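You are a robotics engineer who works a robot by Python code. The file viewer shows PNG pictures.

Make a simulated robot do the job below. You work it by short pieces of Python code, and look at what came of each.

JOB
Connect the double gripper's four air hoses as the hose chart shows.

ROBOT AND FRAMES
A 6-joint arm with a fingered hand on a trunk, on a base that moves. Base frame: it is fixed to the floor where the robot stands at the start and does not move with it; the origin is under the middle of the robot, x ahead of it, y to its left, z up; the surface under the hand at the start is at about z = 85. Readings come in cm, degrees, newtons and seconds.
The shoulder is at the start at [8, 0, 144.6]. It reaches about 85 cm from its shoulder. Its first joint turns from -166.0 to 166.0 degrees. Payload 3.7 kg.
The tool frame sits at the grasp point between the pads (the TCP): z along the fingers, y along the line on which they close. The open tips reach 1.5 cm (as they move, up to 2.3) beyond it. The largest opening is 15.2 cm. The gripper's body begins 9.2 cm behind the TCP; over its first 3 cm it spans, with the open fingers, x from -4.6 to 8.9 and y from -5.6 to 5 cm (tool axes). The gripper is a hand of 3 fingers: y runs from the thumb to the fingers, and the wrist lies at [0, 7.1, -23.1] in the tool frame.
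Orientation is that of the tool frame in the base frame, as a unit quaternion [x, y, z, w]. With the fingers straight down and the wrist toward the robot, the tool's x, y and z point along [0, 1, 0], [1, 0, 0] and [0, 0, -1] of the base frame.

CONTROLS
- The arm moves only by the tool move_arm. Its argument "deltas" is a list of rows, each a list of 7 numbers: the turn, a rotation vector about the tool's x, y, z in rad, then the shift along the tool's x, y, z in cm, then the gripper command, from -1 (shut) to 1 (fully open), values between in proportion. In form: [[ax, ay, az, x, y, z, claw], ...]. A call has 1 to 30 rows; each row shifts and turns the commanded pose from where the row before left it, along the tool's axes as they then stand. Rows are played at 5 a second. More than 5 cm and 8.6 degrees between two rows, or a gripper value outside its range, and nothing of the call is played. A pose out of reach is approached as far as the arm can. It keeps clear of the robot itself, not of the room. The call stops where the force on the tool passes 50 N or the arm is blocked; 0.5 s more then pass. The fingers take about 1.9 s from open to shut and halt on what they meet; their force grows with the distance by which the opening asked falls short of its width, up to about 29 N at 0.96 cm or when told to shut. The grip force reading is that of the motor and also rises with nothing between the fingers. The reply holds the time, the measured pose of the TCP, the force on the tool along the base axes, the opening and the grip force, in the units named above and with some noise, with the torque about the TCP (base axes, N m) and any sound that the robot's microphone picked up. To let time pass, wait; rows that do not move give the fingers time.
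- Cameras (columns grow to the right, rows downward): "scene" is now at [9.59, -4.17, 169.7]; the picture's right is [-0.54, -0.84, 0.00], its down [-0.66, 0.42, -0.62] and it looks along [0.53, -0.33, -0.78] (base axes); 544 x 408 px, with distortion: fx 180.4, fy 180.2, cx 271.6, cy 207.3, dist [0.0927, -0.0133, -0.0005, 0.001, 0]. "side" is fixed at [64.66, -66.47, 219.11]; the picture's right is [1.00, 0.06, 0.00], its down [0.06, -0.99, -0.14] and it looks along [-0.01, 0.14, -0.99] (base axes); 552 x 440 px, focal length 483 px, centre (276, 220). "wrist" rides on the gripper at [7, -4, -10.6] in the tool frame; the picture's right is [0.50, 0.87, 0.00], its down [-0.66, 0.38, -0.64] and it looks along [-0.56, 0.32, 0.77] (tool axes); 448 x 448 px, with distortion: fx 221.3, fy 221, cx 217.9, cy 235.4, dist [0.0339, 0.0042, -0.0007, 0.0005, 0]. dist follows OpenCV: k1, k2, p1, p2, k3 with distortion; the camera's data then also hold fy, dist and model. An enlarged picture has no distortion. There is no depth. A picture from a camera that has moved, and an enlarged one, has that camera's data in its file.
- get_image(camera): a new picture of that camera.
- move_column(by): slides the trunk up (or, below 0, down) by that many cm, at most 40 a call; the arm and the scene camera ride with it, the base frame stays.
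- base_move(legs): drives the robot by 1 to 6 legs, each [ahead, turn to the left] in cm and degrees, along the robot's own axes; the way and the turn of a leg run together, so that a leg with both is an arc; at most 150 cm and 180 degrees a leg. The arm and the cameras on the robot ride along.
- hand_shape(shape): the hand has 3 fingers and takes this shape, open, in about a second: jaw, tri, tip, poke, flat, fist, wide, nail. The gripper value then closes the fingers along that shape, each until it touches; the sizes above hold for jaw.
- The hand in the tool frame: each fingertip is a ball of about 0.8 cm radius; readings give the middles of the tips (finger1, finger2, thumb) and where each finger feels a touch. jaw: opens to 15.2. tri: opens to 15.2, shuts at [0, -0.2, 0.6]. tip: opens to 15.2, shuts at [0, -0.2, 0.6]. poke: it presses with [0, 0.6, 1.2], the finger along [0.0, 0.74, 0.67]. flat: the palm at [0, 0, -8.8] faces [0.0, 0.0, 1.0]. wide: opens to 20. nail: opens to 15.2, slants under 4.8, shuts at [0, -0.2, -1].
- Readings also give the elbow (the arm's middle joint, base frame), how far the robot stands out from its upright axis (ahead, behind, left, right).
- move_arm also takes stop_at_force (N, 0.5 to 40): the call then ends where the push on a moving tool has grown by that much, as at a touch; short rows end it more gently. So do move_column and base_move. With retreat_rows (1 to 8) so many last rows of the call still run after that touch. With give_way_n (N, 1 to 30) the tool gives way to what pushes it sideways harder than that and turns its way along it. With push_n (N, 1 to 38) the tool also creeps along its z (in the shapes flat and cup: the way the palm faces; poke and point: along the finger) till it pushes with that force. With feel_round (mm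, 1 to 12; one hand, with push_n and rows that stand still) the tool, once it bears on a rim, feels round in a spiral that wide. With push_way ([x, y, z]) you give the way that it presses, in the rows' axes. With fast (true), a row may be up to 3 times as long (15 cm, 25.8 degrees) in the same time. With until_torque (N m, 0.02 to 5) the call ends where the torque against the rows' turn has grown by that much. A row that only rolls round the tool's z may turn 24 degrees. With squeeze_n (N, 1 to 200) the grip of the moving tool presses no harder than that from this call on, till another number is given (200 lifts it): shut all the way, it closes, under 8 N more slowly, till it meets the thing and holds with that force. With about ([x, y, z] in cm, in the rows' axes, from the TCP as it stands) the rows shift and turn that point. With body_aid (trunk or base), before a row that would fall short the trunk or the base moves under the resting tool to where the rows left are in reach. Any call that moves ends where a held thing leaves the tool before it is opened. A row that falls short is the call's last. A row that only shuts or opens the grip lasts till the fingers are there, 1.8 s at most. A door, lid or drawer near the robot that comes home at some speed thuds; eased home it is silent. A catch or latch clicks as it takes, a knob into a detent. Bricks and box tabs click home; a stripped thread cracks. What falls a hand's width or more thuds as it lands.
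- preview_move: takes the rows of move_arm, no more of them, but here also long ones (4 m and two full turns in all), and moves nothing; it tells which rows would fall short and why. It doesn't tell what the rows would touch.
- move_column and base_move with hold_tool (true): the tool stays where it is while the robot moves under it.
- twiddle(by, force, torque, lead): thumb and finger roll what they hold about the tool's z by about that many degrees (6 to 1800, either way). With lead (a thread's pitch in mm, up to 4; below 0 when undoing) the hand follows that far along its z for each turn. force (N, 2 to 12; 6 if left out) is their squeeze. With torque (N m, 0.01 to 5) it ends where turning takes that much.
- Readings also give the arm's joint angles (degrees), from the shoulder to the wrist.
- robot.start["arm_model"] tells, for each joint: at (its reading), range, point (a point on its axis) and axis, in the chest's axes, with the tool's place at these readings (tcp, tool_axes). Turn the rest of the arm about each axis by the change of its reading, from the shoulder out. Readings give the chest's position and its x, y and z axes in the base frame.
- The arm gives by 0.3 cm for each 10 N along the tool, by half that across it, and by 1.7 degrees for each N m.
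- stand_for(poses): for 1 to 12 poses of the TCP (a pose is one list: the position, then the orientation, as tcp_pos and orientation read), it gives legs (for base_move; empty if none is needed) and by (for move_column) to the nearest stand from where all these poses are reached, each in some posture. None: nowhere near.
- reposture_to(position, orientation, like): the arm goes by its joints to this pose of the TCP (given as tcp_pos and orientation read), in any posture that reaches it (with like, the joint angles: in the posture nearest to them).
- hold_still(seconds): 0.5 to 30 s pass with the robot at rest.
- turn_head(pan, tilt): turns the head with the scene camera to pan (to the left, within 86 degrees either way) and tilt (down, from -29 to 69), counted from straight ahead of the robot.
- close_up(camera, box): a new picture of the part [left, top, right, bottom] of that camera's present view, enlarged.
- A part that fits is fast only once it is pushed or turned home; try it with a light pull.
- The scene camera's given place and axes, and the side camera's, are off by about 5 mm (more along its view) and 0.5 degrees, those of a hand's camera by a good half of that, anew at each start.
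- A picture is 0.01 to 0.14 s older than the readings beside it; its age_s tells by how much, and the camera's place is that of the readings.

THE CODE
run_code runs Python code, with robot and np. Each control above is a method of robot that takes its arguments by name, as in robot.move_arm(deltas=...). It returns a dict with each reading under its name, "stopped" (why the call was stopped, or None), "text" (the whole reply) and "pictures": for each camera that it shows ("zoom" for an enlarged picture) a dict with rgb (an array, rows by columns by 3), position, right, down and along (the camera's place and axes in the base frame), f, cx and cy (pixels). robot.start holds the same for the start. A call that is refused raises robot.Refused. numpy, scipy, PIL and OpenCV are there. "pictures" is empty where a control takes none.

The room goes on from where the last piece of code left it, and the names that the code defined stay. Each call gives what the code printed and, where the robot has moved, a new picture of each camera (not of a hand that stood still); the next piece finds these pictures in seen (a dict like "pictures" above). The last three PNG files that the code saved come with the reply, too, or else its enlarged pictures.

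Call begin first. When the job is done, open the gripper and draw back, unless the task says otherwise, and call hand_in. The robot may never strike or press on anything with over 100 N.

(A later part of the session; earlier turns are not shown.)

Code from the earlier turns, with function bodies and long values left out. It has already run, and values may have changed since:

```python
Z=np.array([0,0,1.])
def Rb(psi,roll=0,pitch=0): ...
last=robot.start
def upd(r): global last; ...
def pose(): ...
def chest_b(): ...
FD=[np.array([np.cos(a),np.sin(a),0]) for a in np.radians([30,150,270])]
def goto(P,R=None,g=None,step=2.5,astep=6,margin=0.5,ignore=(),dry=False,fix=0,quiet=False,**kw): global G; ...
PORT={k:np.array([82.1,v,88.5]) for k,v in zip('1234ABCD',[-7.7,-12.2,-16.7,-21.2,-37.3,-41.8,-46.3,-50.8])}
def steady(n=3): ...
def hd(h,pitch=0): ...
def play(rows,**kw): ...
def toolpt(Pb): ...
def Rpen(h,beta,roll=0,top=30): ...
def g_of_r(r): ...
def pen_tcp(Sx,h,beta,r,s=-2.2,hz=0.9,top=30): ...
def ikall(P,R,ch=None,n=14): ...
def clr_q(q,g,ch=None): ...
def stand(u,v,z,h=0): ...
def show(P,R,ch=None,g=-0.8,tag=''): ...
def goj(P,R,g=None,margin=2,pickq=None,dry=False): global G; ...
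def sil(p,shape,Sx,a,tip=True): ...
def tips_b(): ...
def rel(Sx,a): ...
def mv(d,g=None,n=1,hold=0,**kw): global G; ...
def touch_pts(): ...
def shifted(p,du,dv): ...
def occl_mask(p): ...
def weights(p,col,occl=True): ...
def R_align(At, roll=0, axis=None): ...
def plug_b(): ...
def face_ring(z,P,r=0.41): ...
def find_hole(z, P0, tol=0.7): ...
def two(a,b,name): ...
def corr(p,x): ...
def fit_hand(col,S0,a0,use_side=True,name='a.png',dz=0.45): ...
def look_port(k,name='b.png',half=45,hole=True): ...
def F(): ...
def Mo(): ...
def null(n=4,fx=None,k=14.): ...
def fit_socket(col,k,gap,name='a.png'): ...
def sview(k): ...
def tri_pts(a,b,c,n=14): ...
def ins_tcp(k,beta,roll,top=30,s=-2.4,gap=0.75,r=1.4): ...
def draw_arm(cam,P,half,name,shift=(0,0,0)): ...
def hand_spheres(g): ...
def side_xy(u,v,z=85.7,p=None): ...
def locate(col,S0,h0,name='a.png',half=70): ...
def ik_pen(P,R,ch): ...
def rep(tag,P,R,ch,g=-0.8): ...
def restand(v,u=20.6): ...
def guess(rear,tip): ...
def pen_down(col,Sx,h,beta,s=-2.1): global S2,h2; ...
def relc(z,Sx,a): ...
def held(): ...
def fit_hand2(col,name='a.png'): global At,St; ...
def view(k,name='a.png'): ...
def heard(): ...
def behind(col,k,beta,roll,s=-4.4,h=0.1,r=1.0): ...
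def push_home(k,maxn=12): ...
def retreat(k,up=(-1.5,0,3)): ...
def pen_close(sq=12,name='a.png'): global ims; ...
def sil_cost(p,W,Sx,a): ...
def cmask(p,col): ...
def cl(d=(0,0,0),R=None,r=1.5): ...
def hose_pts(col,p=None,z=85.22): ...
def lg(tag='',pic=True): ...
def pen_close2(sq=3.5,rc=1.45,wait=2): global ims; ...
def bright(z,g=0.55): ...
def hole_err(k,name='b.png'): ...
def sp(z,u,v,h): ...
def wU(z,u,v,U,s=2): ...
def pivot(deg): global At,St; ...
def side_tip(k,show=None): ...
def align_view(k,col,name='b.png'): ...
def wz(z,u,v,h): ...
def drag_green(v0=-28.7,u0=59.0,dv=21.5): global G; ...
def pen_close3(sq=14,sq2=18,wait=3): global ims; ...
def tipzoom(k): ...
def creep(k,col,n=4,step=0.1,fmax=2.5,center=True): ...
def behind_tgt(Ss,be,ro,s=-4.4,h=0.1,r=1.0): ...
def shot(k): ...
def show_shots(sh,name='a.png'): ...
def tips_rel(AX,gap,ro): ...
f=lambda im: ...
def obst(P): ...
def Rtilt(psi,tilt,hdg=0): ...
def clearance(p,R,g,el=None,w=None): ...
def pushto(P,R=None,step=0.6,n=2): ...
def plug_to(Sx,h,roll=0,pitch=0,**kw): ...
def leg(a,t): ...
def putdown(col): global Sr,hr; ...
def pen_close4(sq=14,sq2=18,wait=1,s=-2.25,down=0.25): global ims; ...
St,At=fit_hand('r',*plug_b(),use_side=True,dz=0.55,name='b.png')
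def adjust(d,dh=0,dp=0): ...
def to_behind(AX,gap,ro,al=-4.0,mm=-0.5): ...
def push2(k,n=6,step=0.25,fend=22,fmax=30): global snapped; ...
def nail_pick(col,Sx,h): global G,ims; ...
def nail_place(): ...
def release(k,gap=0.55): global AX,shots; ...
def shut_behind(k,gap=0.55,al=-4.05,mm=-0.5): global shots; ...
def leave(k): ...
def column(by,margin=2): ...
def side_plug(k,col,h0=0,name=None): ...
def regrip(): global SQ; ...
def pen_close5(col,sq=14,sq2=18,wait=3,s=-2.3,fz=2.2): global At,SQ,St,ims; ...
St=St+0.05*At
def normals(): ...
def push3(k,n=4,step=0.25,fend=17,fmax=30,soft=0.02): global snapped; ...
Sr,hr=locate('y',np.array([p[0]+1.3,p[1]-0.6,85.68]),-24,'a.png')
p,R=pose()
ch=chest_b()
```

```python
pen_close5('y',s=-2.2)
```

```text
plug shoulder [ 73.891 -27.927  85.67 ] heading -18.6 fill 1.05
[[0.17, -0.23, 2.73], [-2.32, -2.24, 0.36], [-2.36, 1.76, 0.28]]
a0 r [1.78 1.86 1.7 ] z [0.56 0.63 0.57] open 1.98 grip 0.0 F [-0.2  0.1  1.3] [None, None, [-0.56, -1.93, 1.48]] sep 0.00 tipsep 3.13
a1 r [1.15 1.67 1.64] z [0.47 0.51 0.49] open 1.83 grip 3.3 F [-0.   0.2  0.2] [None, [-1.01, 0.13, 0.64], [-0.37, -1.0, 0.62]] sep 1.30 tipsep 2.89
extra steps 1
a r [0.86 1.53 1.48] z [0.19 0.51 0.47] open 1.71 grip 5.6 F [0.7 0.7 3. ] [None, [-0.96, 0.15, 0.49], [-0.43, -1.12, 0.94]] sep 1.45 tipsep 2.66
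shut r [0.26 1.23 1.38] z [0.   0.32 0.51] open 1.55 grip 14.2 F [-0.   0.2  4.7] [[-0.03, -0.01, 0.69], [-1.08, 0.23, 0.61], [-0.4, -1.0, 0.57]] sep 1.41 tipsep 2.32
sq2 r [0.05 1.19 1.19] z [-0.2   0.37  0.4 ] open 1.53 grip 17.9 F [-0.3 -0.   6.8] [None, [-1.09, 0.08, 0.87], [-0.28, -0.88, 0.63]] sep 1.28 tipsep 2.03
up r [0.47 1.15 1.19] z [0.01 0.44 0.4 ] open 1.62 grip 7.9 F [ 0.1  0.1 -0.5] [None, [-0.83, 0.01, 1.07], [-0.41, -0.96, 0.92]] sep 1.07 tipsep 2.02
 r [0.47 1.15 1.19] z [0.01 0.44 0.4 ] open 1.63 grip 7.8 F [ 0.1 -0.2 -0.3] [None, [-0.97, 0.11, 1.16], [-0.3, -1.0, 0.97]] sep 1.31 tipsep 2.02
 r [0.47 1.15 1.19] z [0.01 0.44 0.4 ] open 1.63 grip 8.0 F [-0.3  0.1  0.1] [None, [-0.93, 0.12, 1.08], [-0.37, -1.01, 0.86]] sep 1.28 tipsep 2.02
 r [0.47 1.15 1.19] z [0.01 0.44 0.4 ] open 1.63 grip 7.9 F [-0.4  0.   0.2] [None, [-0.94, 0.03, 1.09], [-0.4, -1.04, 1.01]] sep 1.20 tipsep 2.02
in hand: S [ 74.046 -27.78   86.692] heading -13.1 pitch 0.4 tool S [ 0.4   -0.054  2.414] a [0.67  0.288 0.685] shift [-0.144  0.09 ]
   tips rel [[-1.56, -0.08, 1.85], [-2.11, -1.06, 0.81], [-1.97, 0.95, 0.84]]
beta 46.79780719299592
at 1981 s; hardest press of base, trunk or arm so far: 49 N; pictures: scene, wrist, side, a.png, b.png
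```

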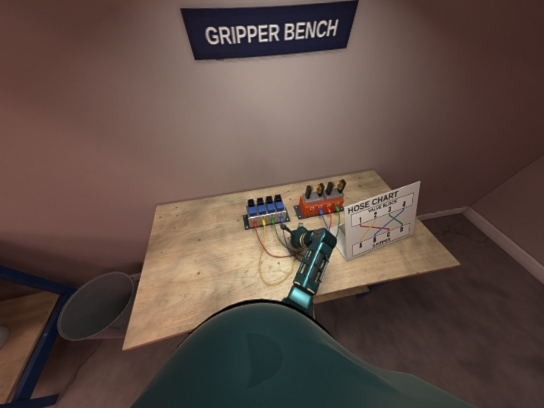

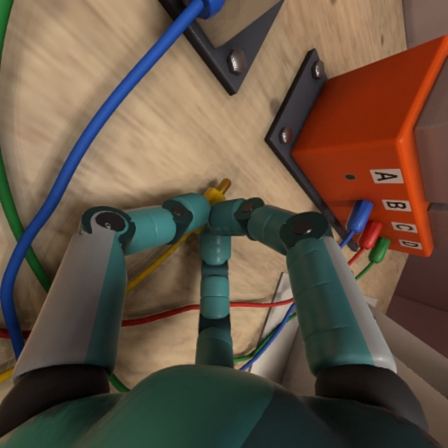

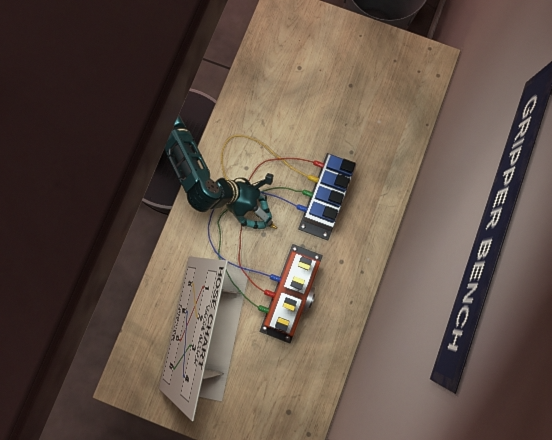

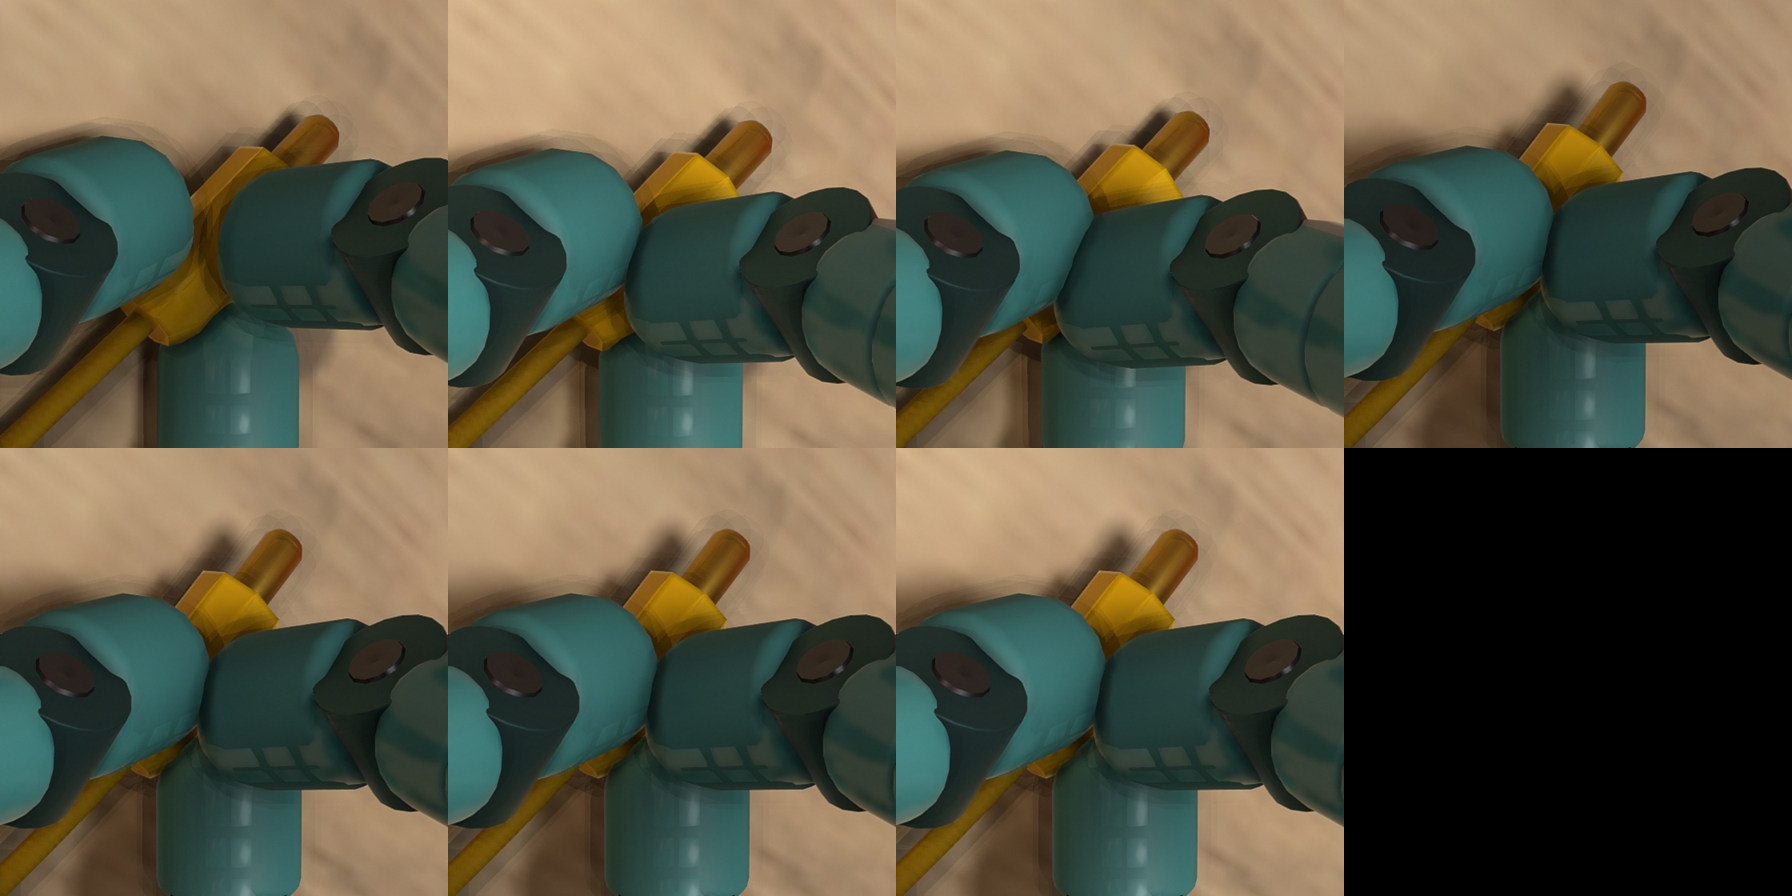

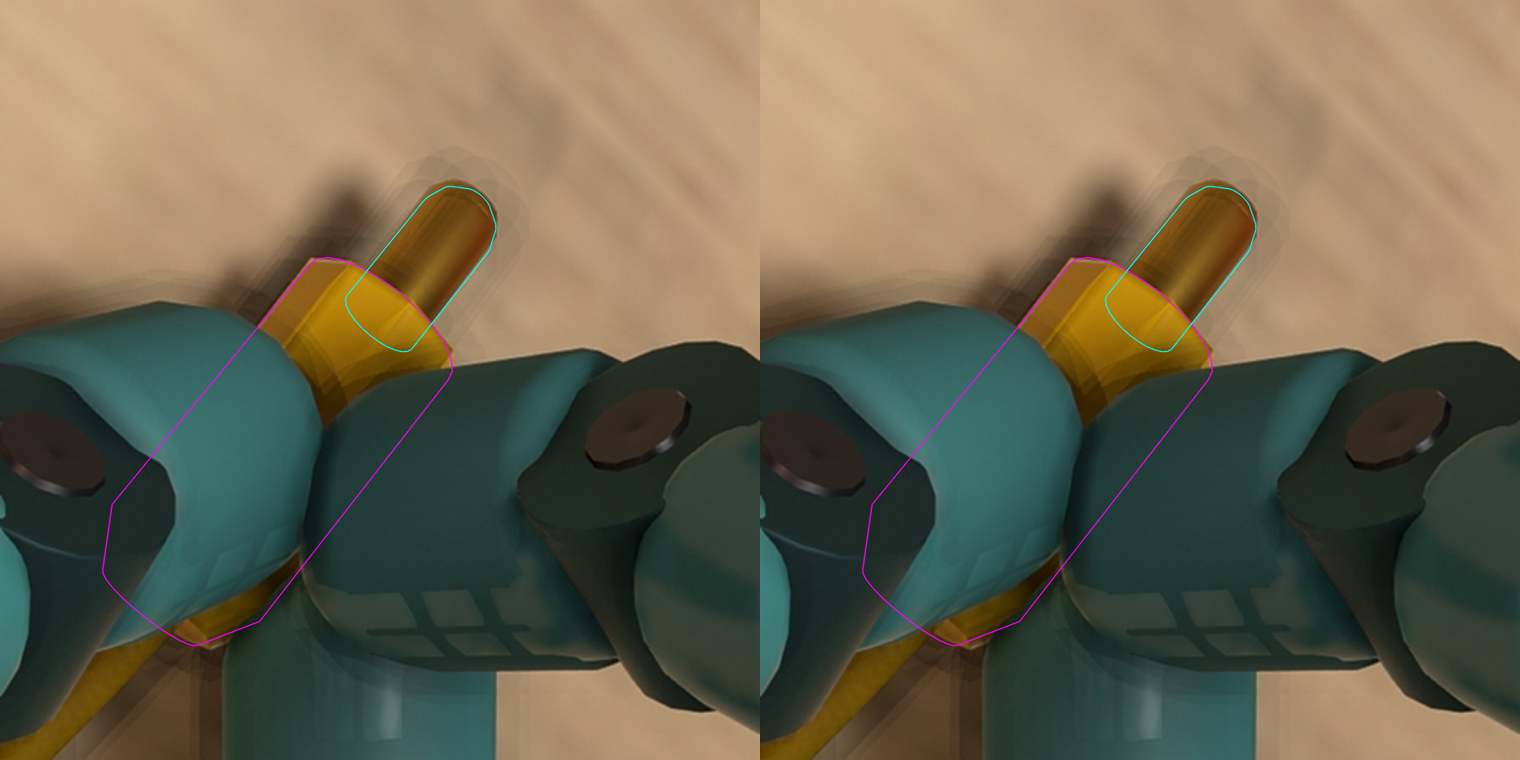

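```python
putdown('y')
pen_down('y',Sr,hr,46,s=-2.3)
pen_close5('y',sq=13,sq2=15,s=-2.2,fz=3.0,wait=2)
```

```text
True [ 74.098 -27.7    85.78 ] [-0.144 -0.883  0.1  ]
plug shoulder [ 74.018 -27.757  85.68 ] heading -12.4 fill 0.80
plug shoulder [ 74.007 -27.686  85.68 ] heading -12.5 fill 0.83
plug shoulder [ 74.131 -27.843  85.68 ] heading -12.1 fill 0.92
stopped
plug shoulder [ 74.03 -27.82  85.68] heading -12.4 fill 1.10
tips rel [[0.07, -0.07, 2.78], [-2.36, -2.11, 0.43], [-2.48, 1.94, 0.34]] [None, None, [-0.49, -2.47, 1.57]] [-0.176  0.364  1.76 ]
plug shoulder [ 74.012 -27.781  85.749] heading -12.8 fill 1.09
[[0.1, -0.1, 2.71], [-2.32, -2.16, 0.37], [-2.46, 1.89, 0.27]]
a0 r [1.74 1.79 1.8 ] z [0.63 0.64 0.58] open 1.99 grip 0.1 F [-0.1  0.   0.7] [None, None, [-0.47, -1.97, 1.63]] sep 0.00 tipsep 3.13
a1 r [0.86 1.42 1.66] z [0.18 0.53 0.51] open 1.82 grip 6.0 F [ 0.3 -0.3  0. ] [None, [-0.92, 0.2, 0.58], [-0.42, -1.12, 0.52]] sep 1.41 tipsep 2.63
extra steps 1
a r [0.86 1.42 1.44] z [0.18 0.53 0.54] open 1.75 grip 5.0 F [-0.5 -0.   3.4] [None, [-1.04, 0.19, 0.61], [-0.41, -1.05, 0.63]] sep 1.39 tipsep 2.47
shut r [0.42 1.39 1.37] z [-0.05  0.57  0.5 ] open 1.61 grip 13.4 F [-0.4  0.2  4.7] [[-0.02, 0.06, 0.85], [-1.13, 0.18, 0.56], [-0.39, -1.0, 0.64]] sep 1.40 tipsep 2.37
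sq2 r [0.35 1.39 1.23] z [0.04 0.57 0.42] open 1.58 grip 15.5 F [-0.3  0.1  6. ] [[0.01, -0.04, 0.82], [-1.18, 0.2, 0.79], [-0.39, -1.08, 0.59]] sep 1.52 tipsep 2.28
up r [0.13 1.17 1.2 ] z [0.03 0.42 0.39] open 1.49 grip 14.9 F [-0.5 -0.1  0.6] [None, [-1.02, 0.1, 0.98], [-0.31, -0.85, 0.75]] sep 1.21 tipsep 2.07
   squeeze -> 9.5 9.7
 r [0.33 1.17 1.2 ] z [0.   0.42 0.39] open 1.45 grip 9.1 F [ 0.3 -0.3 -0.1] [None, [-0.85, 0.09, 0.98], [-0.29, -0.9, 0.79]] sep 1.15 tipsep 2.07
 r [0.33 1.17 1.2 ] z [0.   0.42 0.39] open 1.45 grip 9.7 F [ 0.2  0.3 -0.2] [None, [-0.89, 0.07, 1.06], [-0.33, -0.87, 0.82]] sep 1.12 tipsep 2.07
in hand: S [ 74.263 -27.65   86.539] heading -8.4 pitch 2.0 tool S [0.48  0.115 2.498] a [0.676 0.317 0.665] shift [-0.403 -0.002]
   tips rel [[-1.77, 0.04, 1.77], [-2.19, -1.04, 0.9], [-2.17, 1.03, 0.83]]
beta 48.328707265858824
at 2008 s; hardest press of base, trunk or arm so far: 49 N; pictures: scene, wrist, side, a.png, b.png
```

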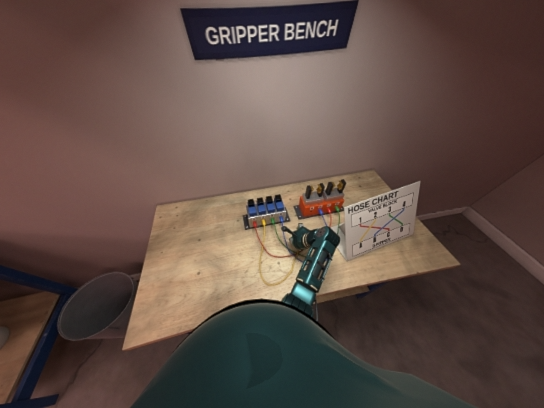

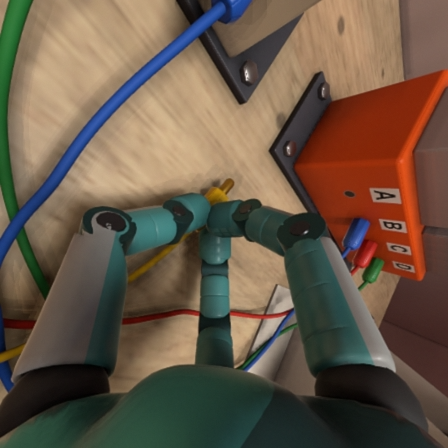

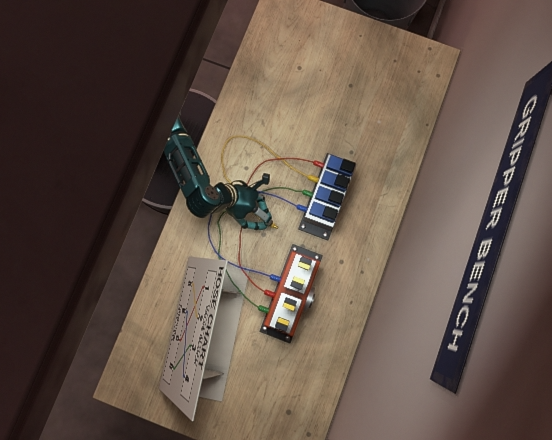

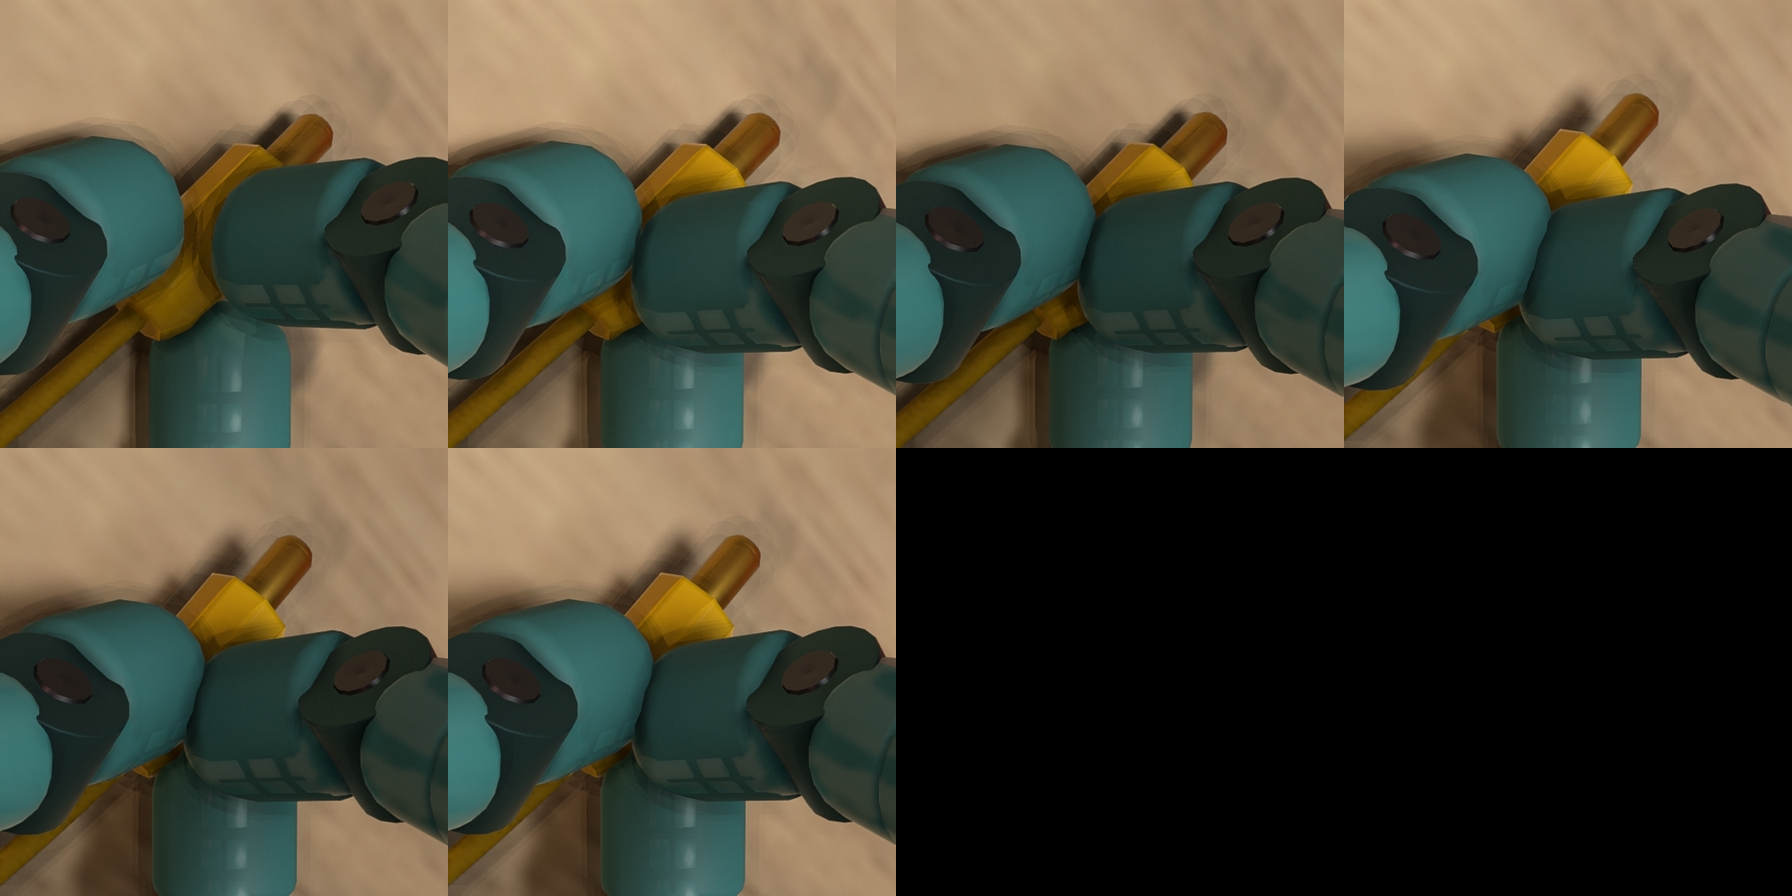

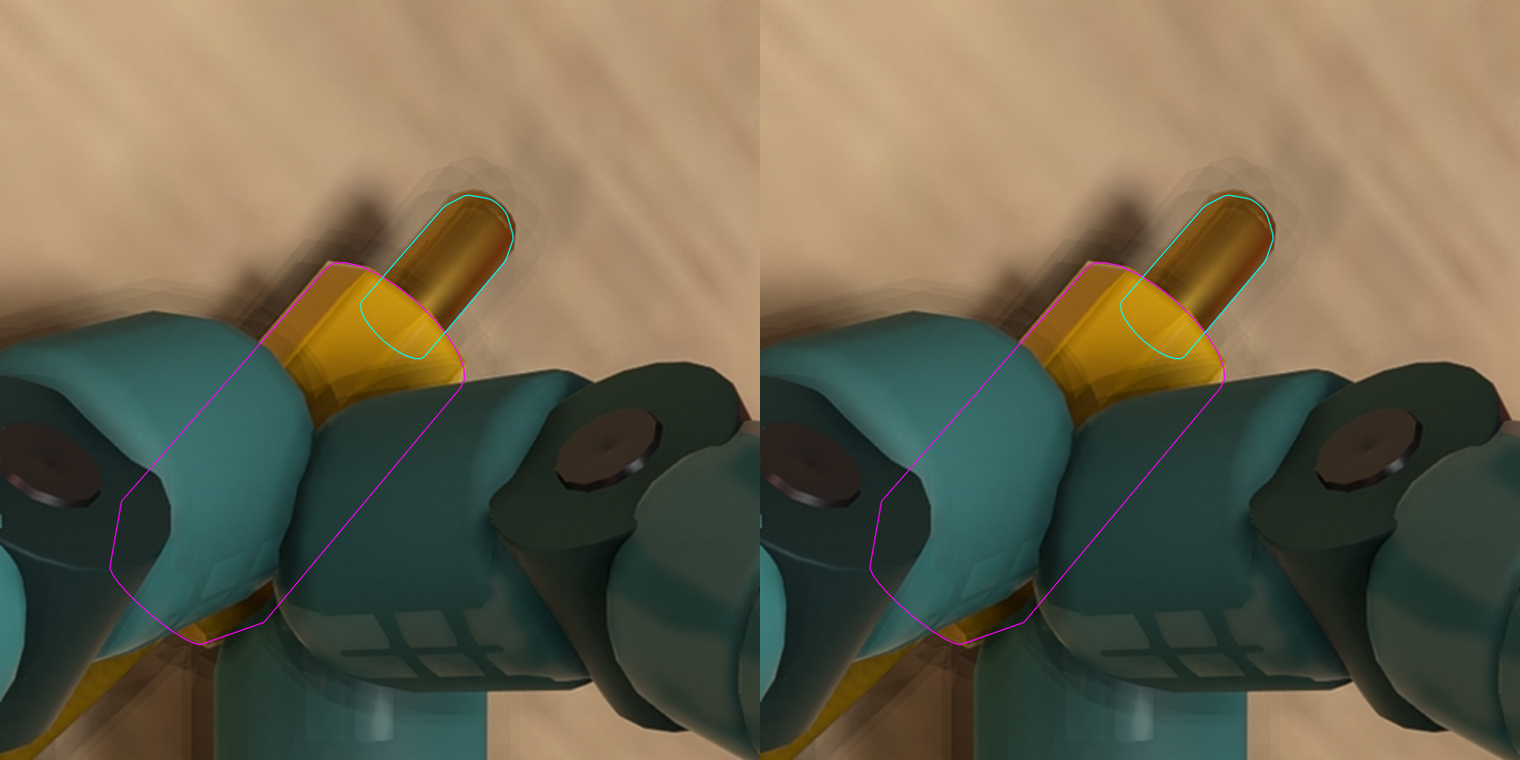

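```python
ro=36; St=St+0.05*At
Sx,a=plug_b(); ims=[]
plug_to(Sx+[0.3,-2.0,2.0],-6,8,step=0.7,astep=3,margin=0.8,ignore=('table',),quiet=True); lg('t1')
assert sum(t is not None for t in touch_pts())>=2
plug_to(PORT['A']-[3.2,-0.9,0],0,ro,step=0.7,astep=3,margin=1.0); lg('t2')
assert sum(t is not None for t in touch_pts())>=2
plug_to(PORT['A']-[2.6,-0.4,0],1,ro,step=0.7,astep=3,margin=1.0,quiet=True)
steady(1); hh,e,dc=align_view('A','y')
```

```text
t1 r [0.33 1.17 1.2 ] z [0.   0.42 0.39] open 1.44 grip 9.7 F [-0.4 -0.5 -0.2] [None, [-0.85, 0.1, 0.99], [-0.33, -0.91, 0.82]] sep 1.15 tipsep 2.07
  check: ikerr 0.00 qend [ 31.  19.   0.  84.   5. -85.  11.] {'table': (3.8, 8), 'grip': (3.5, 1), 'plugs': (4.4, 4)}
t 2011.5 tcp [ 75.938 -34.981  91.15 ] psi -133.3 z [ 0.664 -0.515 -0.542] F [ 0.484  0.465 -0.4  ] open 1.44 grip 9.8 q [31.1, 18.6, 0.0, 84.4, 5.3, -85.0, 11.1]  
   > touch: [-, [-0.8, 0.11, 1.03], [-0.25, -0.85, 0.76]]
   > joints allow a turn about the tool's z of: [140.0, -190.0]
   > hardest press of base, trunk or arm so far: 49 N
   > stops so far: 1
t2 r [0.33 1.17 1.2 ] z [0.   0.42 0.39] open 1.44 grip 9.8 F [ 0.5  0.5 -0.4] [None, [-0.8, 0.11, 1.03], [-0.25, -0.85, 0.76]] sep 1.14 tipsep 2.07
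   side fit: heading 2.3 gap 1.17 dV tip -0.42 dV pinch -0.27
   wrist: hole-tip [ 1.101 -0.307 -0.077] at side gap [ 1.167 -0.413 -0.114] heading 1.0 pitch 0.1 score 1.0
at 2013 s; hardest press of base, trunk or arm so far: 49 N; pictures: scene, wrist, side, b.png
```

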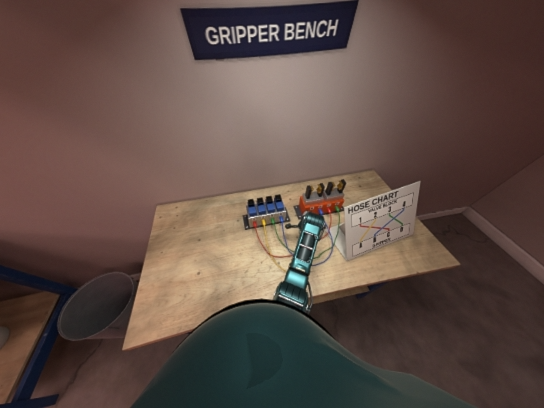

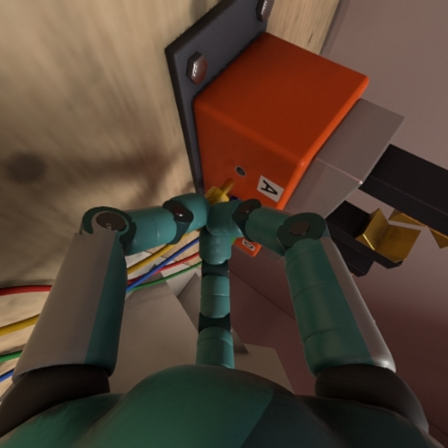

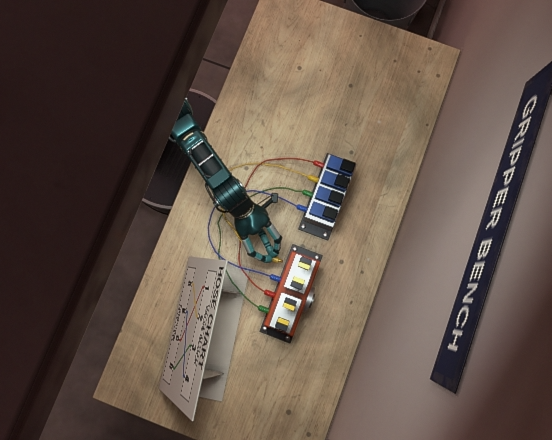

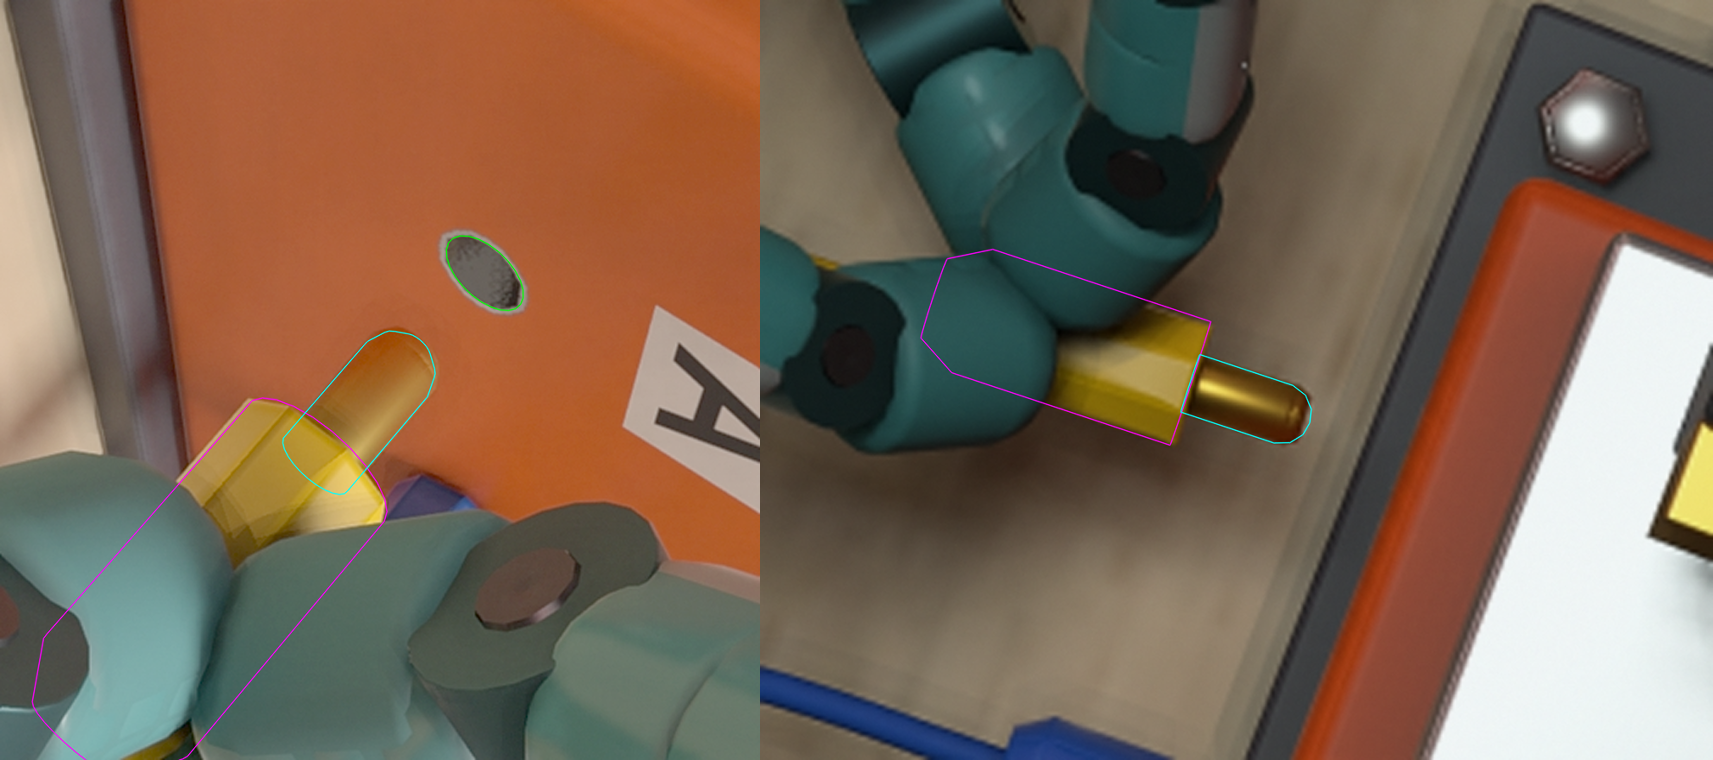

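```python
adjust([0.75,-0.41,-0.11],-2.0); steady(1); hh,e,dc=align_view('A','y'); print(last['grip_force'],touch_pts())
```

```text
side fit: heading 0.6 gap 0.40 dV tip 0.03 dV pinch 0.07
   wrist: hole-tip [0.377 0.089 0.021] at side gap [0.404 0.041 0.004] heading -0.8 pitch 0.1 score 0.6
9.7 [None, [-0.84, 0.12, 1.04], [-0.38, -0.96, 0.77]]
at 2015 s; hardest press of base, trunk or arm so far: 49 N; pictures: scene, wrist, side, b.png
```

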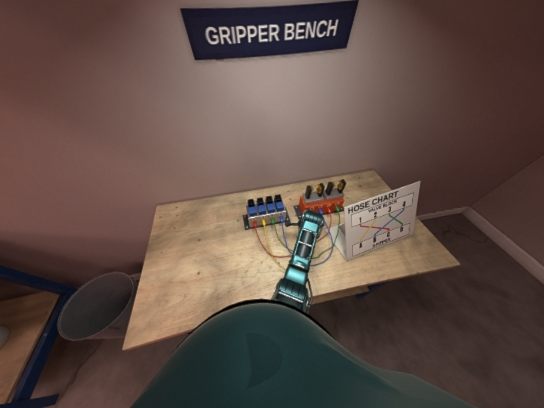

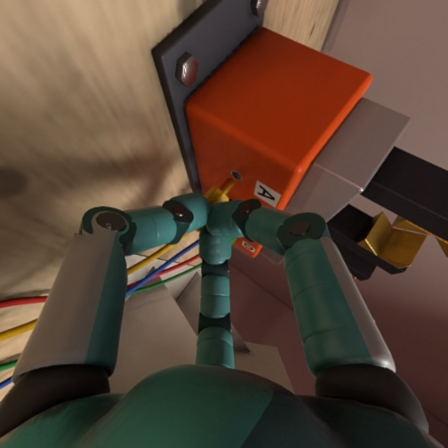

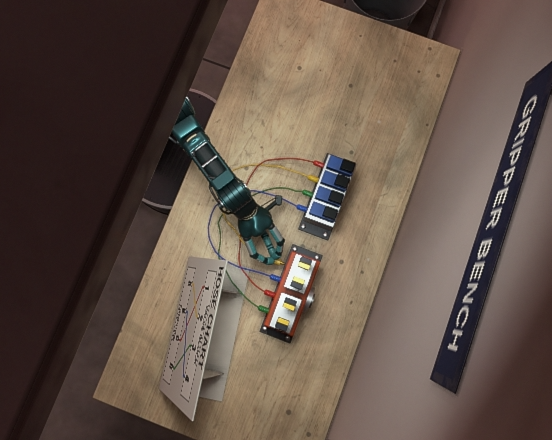

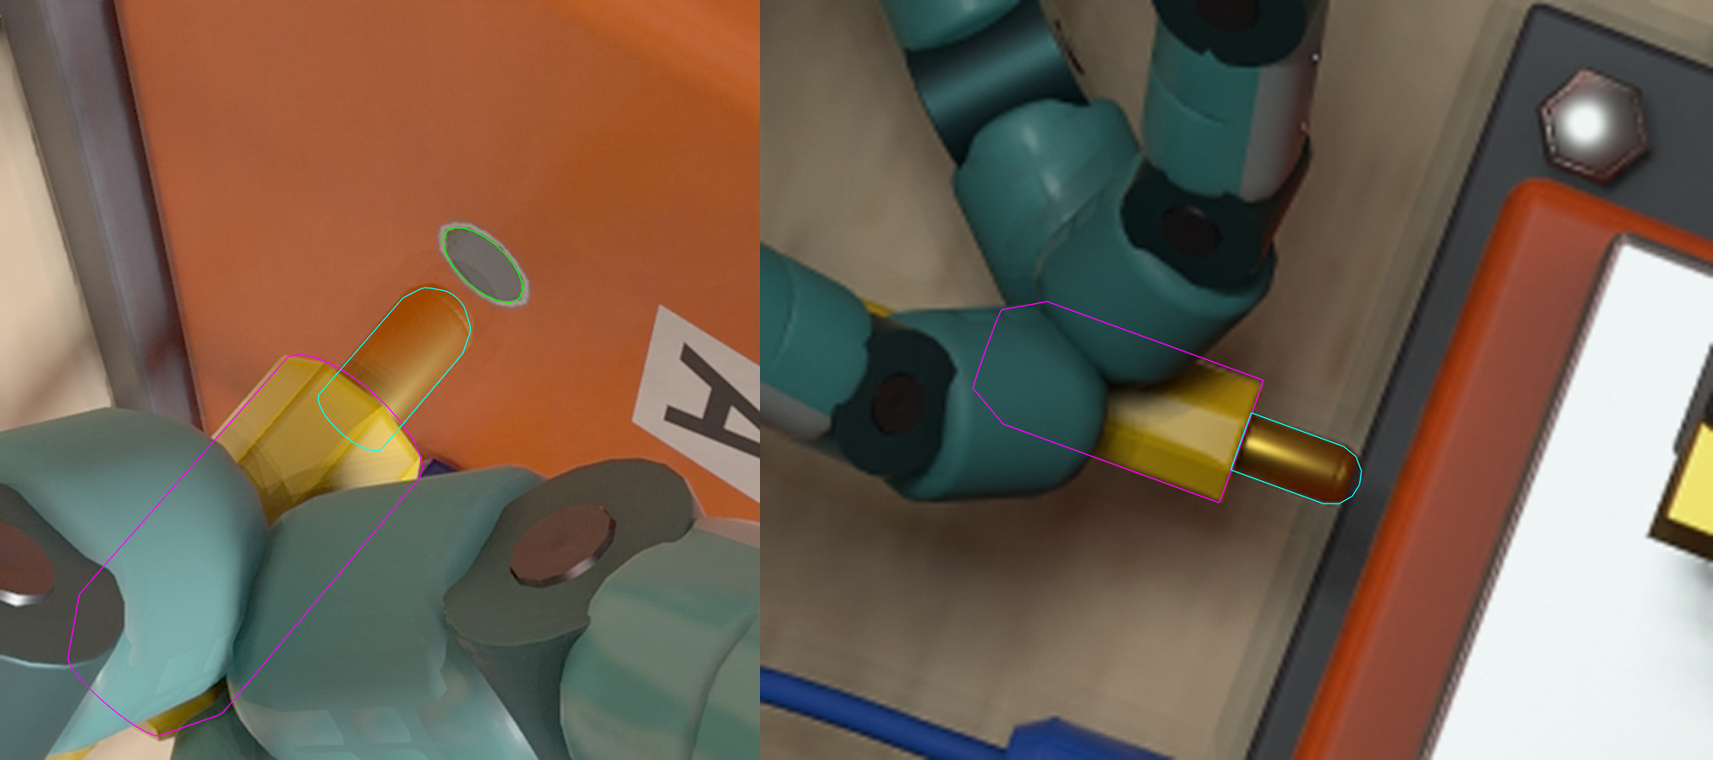

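```python
creep('A','y',6,fmax=1.8)
```

```text
0 [ 77.709 -35.623  91.35 ] F [ 0.2 -0.3 -0.4] 9.3 [False, True, True] []
   side fit: heading 0.9 gap 0.29 dV tip 0.04 dV pinch 0.10
1 [ 77.696 -35.616  91.37 ] F [ 0.   0.  -0.2] 9.8 [False, True, True] []
   side fit: heading 0.8 gap 0.16 dV tip -0.02 dV pinch 0.03
2 [ 77.699 -35.626  91.37 ] F [-0.4 -0.3 -0.2] 9.5 [False, True, True] []
   side fit: heading 1.2 gap 0.16 dV tip -0.03 dV pinch 0.05
3 [ 77.807 -35.77   91.32 ] F [-0.1  0.1 -0.4] 10.2 [False, True, True] []
   side fit: heading 0.9 gap 0.09 dV tip 0.01 dV pinch 0.07
4 [ 77.904 -35.51   91.23 ] F [-0.4 -0.1 -0.3] 9.5 [False, True, True] []
   side fit: heading 1.1 gap -0.06 dV tip -0.06 dV pinch 0.01
5 [ 78.096 -35.722  91.4  ] F [ 0.  -0.2 -0.1] 9.5 [False, True, True] []
   side fit: heading 1.5 gap -0.21 dV tip -0.01 dV pinch 0.08
at 2021 s; hardest press of base, trunk or arm so far: 49 N; pictures: scene, wrist, side, a.png
```

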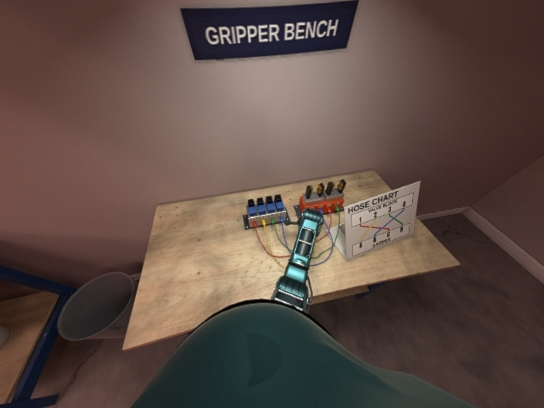

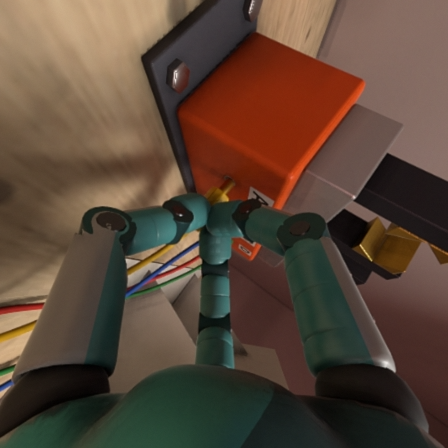

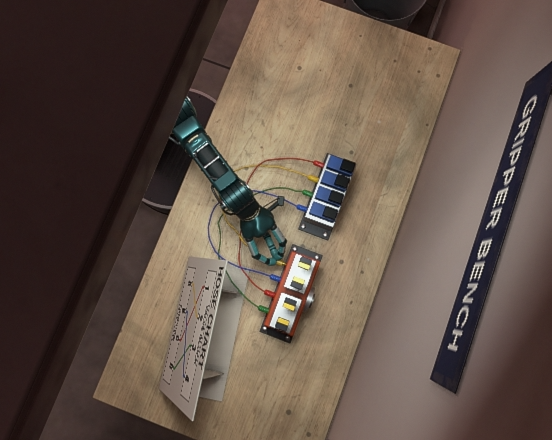

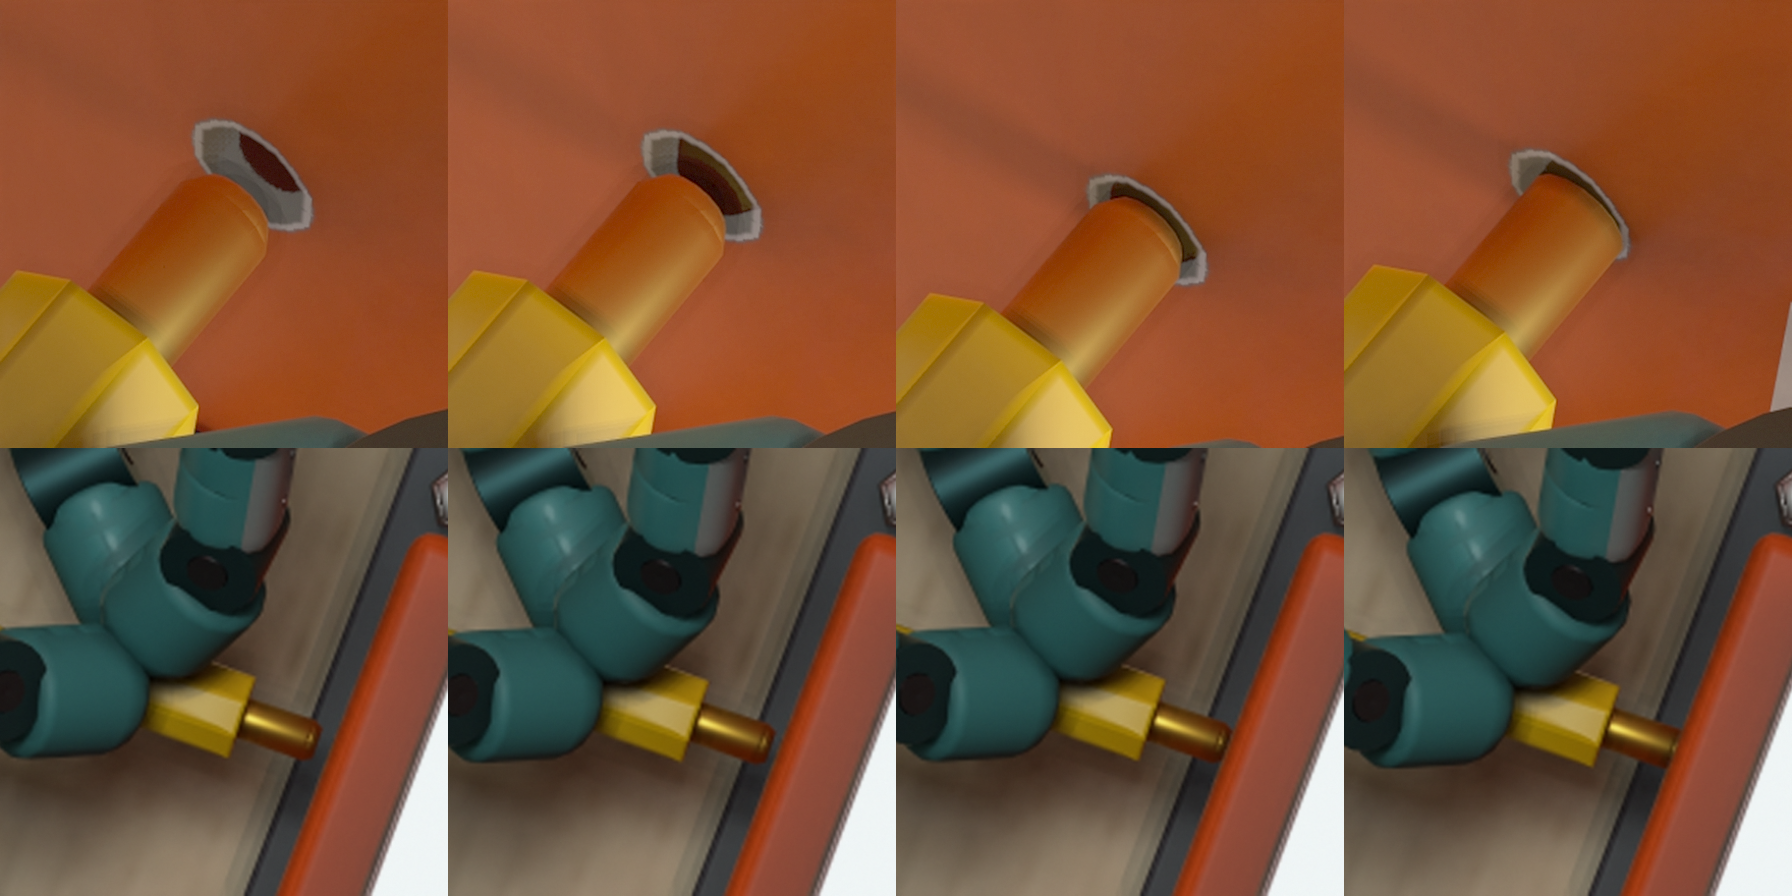

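```python
mv([0,0,-0.04],hold=1); creep('A','y',4,step=0.12,fmax=2.2,center=False)
```

```text
0 [ 78.223 -35.693  91.28 ] F [-0.1 -0.  -0.2] 9.5 [False, True, True] []
   side fit: heading 3.1 gap -0.27 dV tip -0.07 dV pinch 0.13
1 [ 78.293 -35.65   91.36 ] F [-1.3 -0.3 -0.1] 9.3 [False, True, True] []
   side fit: heading 2.1 gap -0.35 dV tip -0.06 dV pinch 0.07
2 [ 78.437 -35.742  91.48 ] F [-2.1  0.2 -0.1] 9.2 [False, True, True] []
   side fit: heading 3.7 gap -0.39 dV tip -0.06 dV pinch 0.17
3 [ 78.629 -35.787  91.39 ] F [-1.  -0.1  0.1] 10.0 [False, True, True] []
   side fit: heading 5.5 gap -0.41 dV tip -0.08 dV pinch 0.27
at 2026 s; hardest press of base, trunk or arm so far: 49 N; pictures: scene, wrist, side, a.png
```

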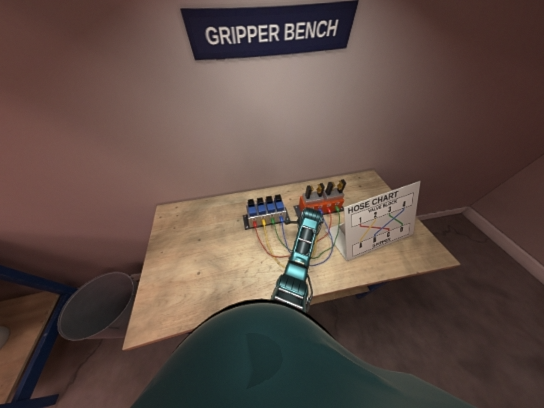

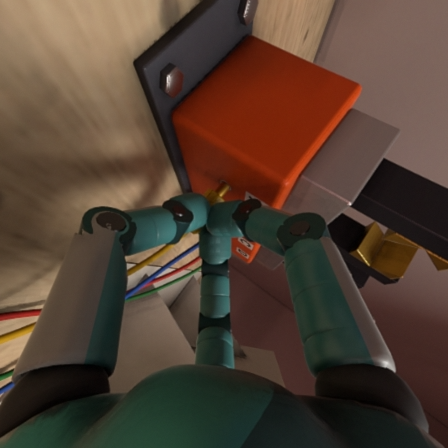

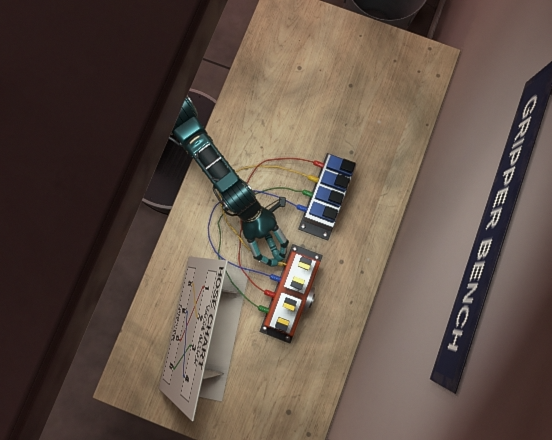

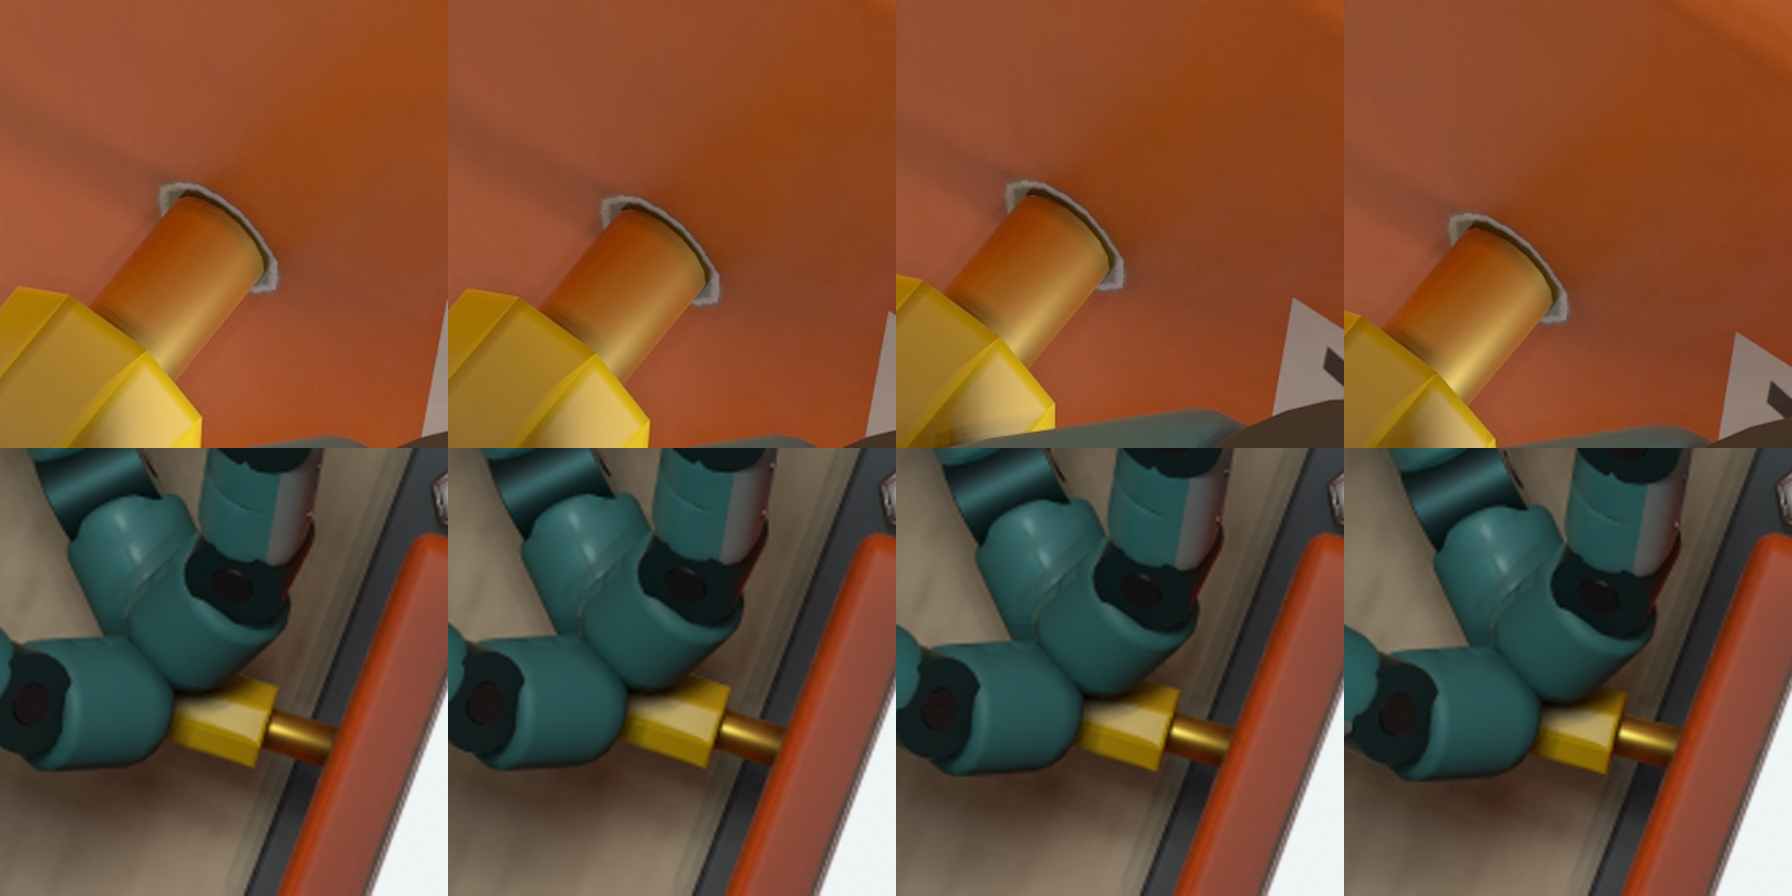

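```python
mv([-0.03,0.22,0],n=2,hold=3); print(F(),last['grip_force'],touch_pts())
hh,e,im2=side_plug('A','y')
S_,A_=fit_hand('y',*plug_b(),use_side=True,dz=0.6,name='b.png')
```

```text
[ 0.066  0.46  -0.19 ] 0.1 [None, None, [-0.35, -0.8, 1.19]]
   side fit: heading 8.1 gap -0.38 dV tip -0.07 dV pinch 0.44
in hand: S [ 80.257 -36.462  90.373] heading 8.3 pitch -9.2 tool S [0.349 0.141 2.132] a [0.749 0.104 0.655] shift [0.141 1.184]
   tips rel [[-0.54, 0.94, 1.09], [-1.79, 0.16, 0.61], [-1.4, 1.26, -0.39]]
at 2027 s; hardest press of base, trunk or arm so far: 49 N; pictures: scene, wrist, side, b.png
```

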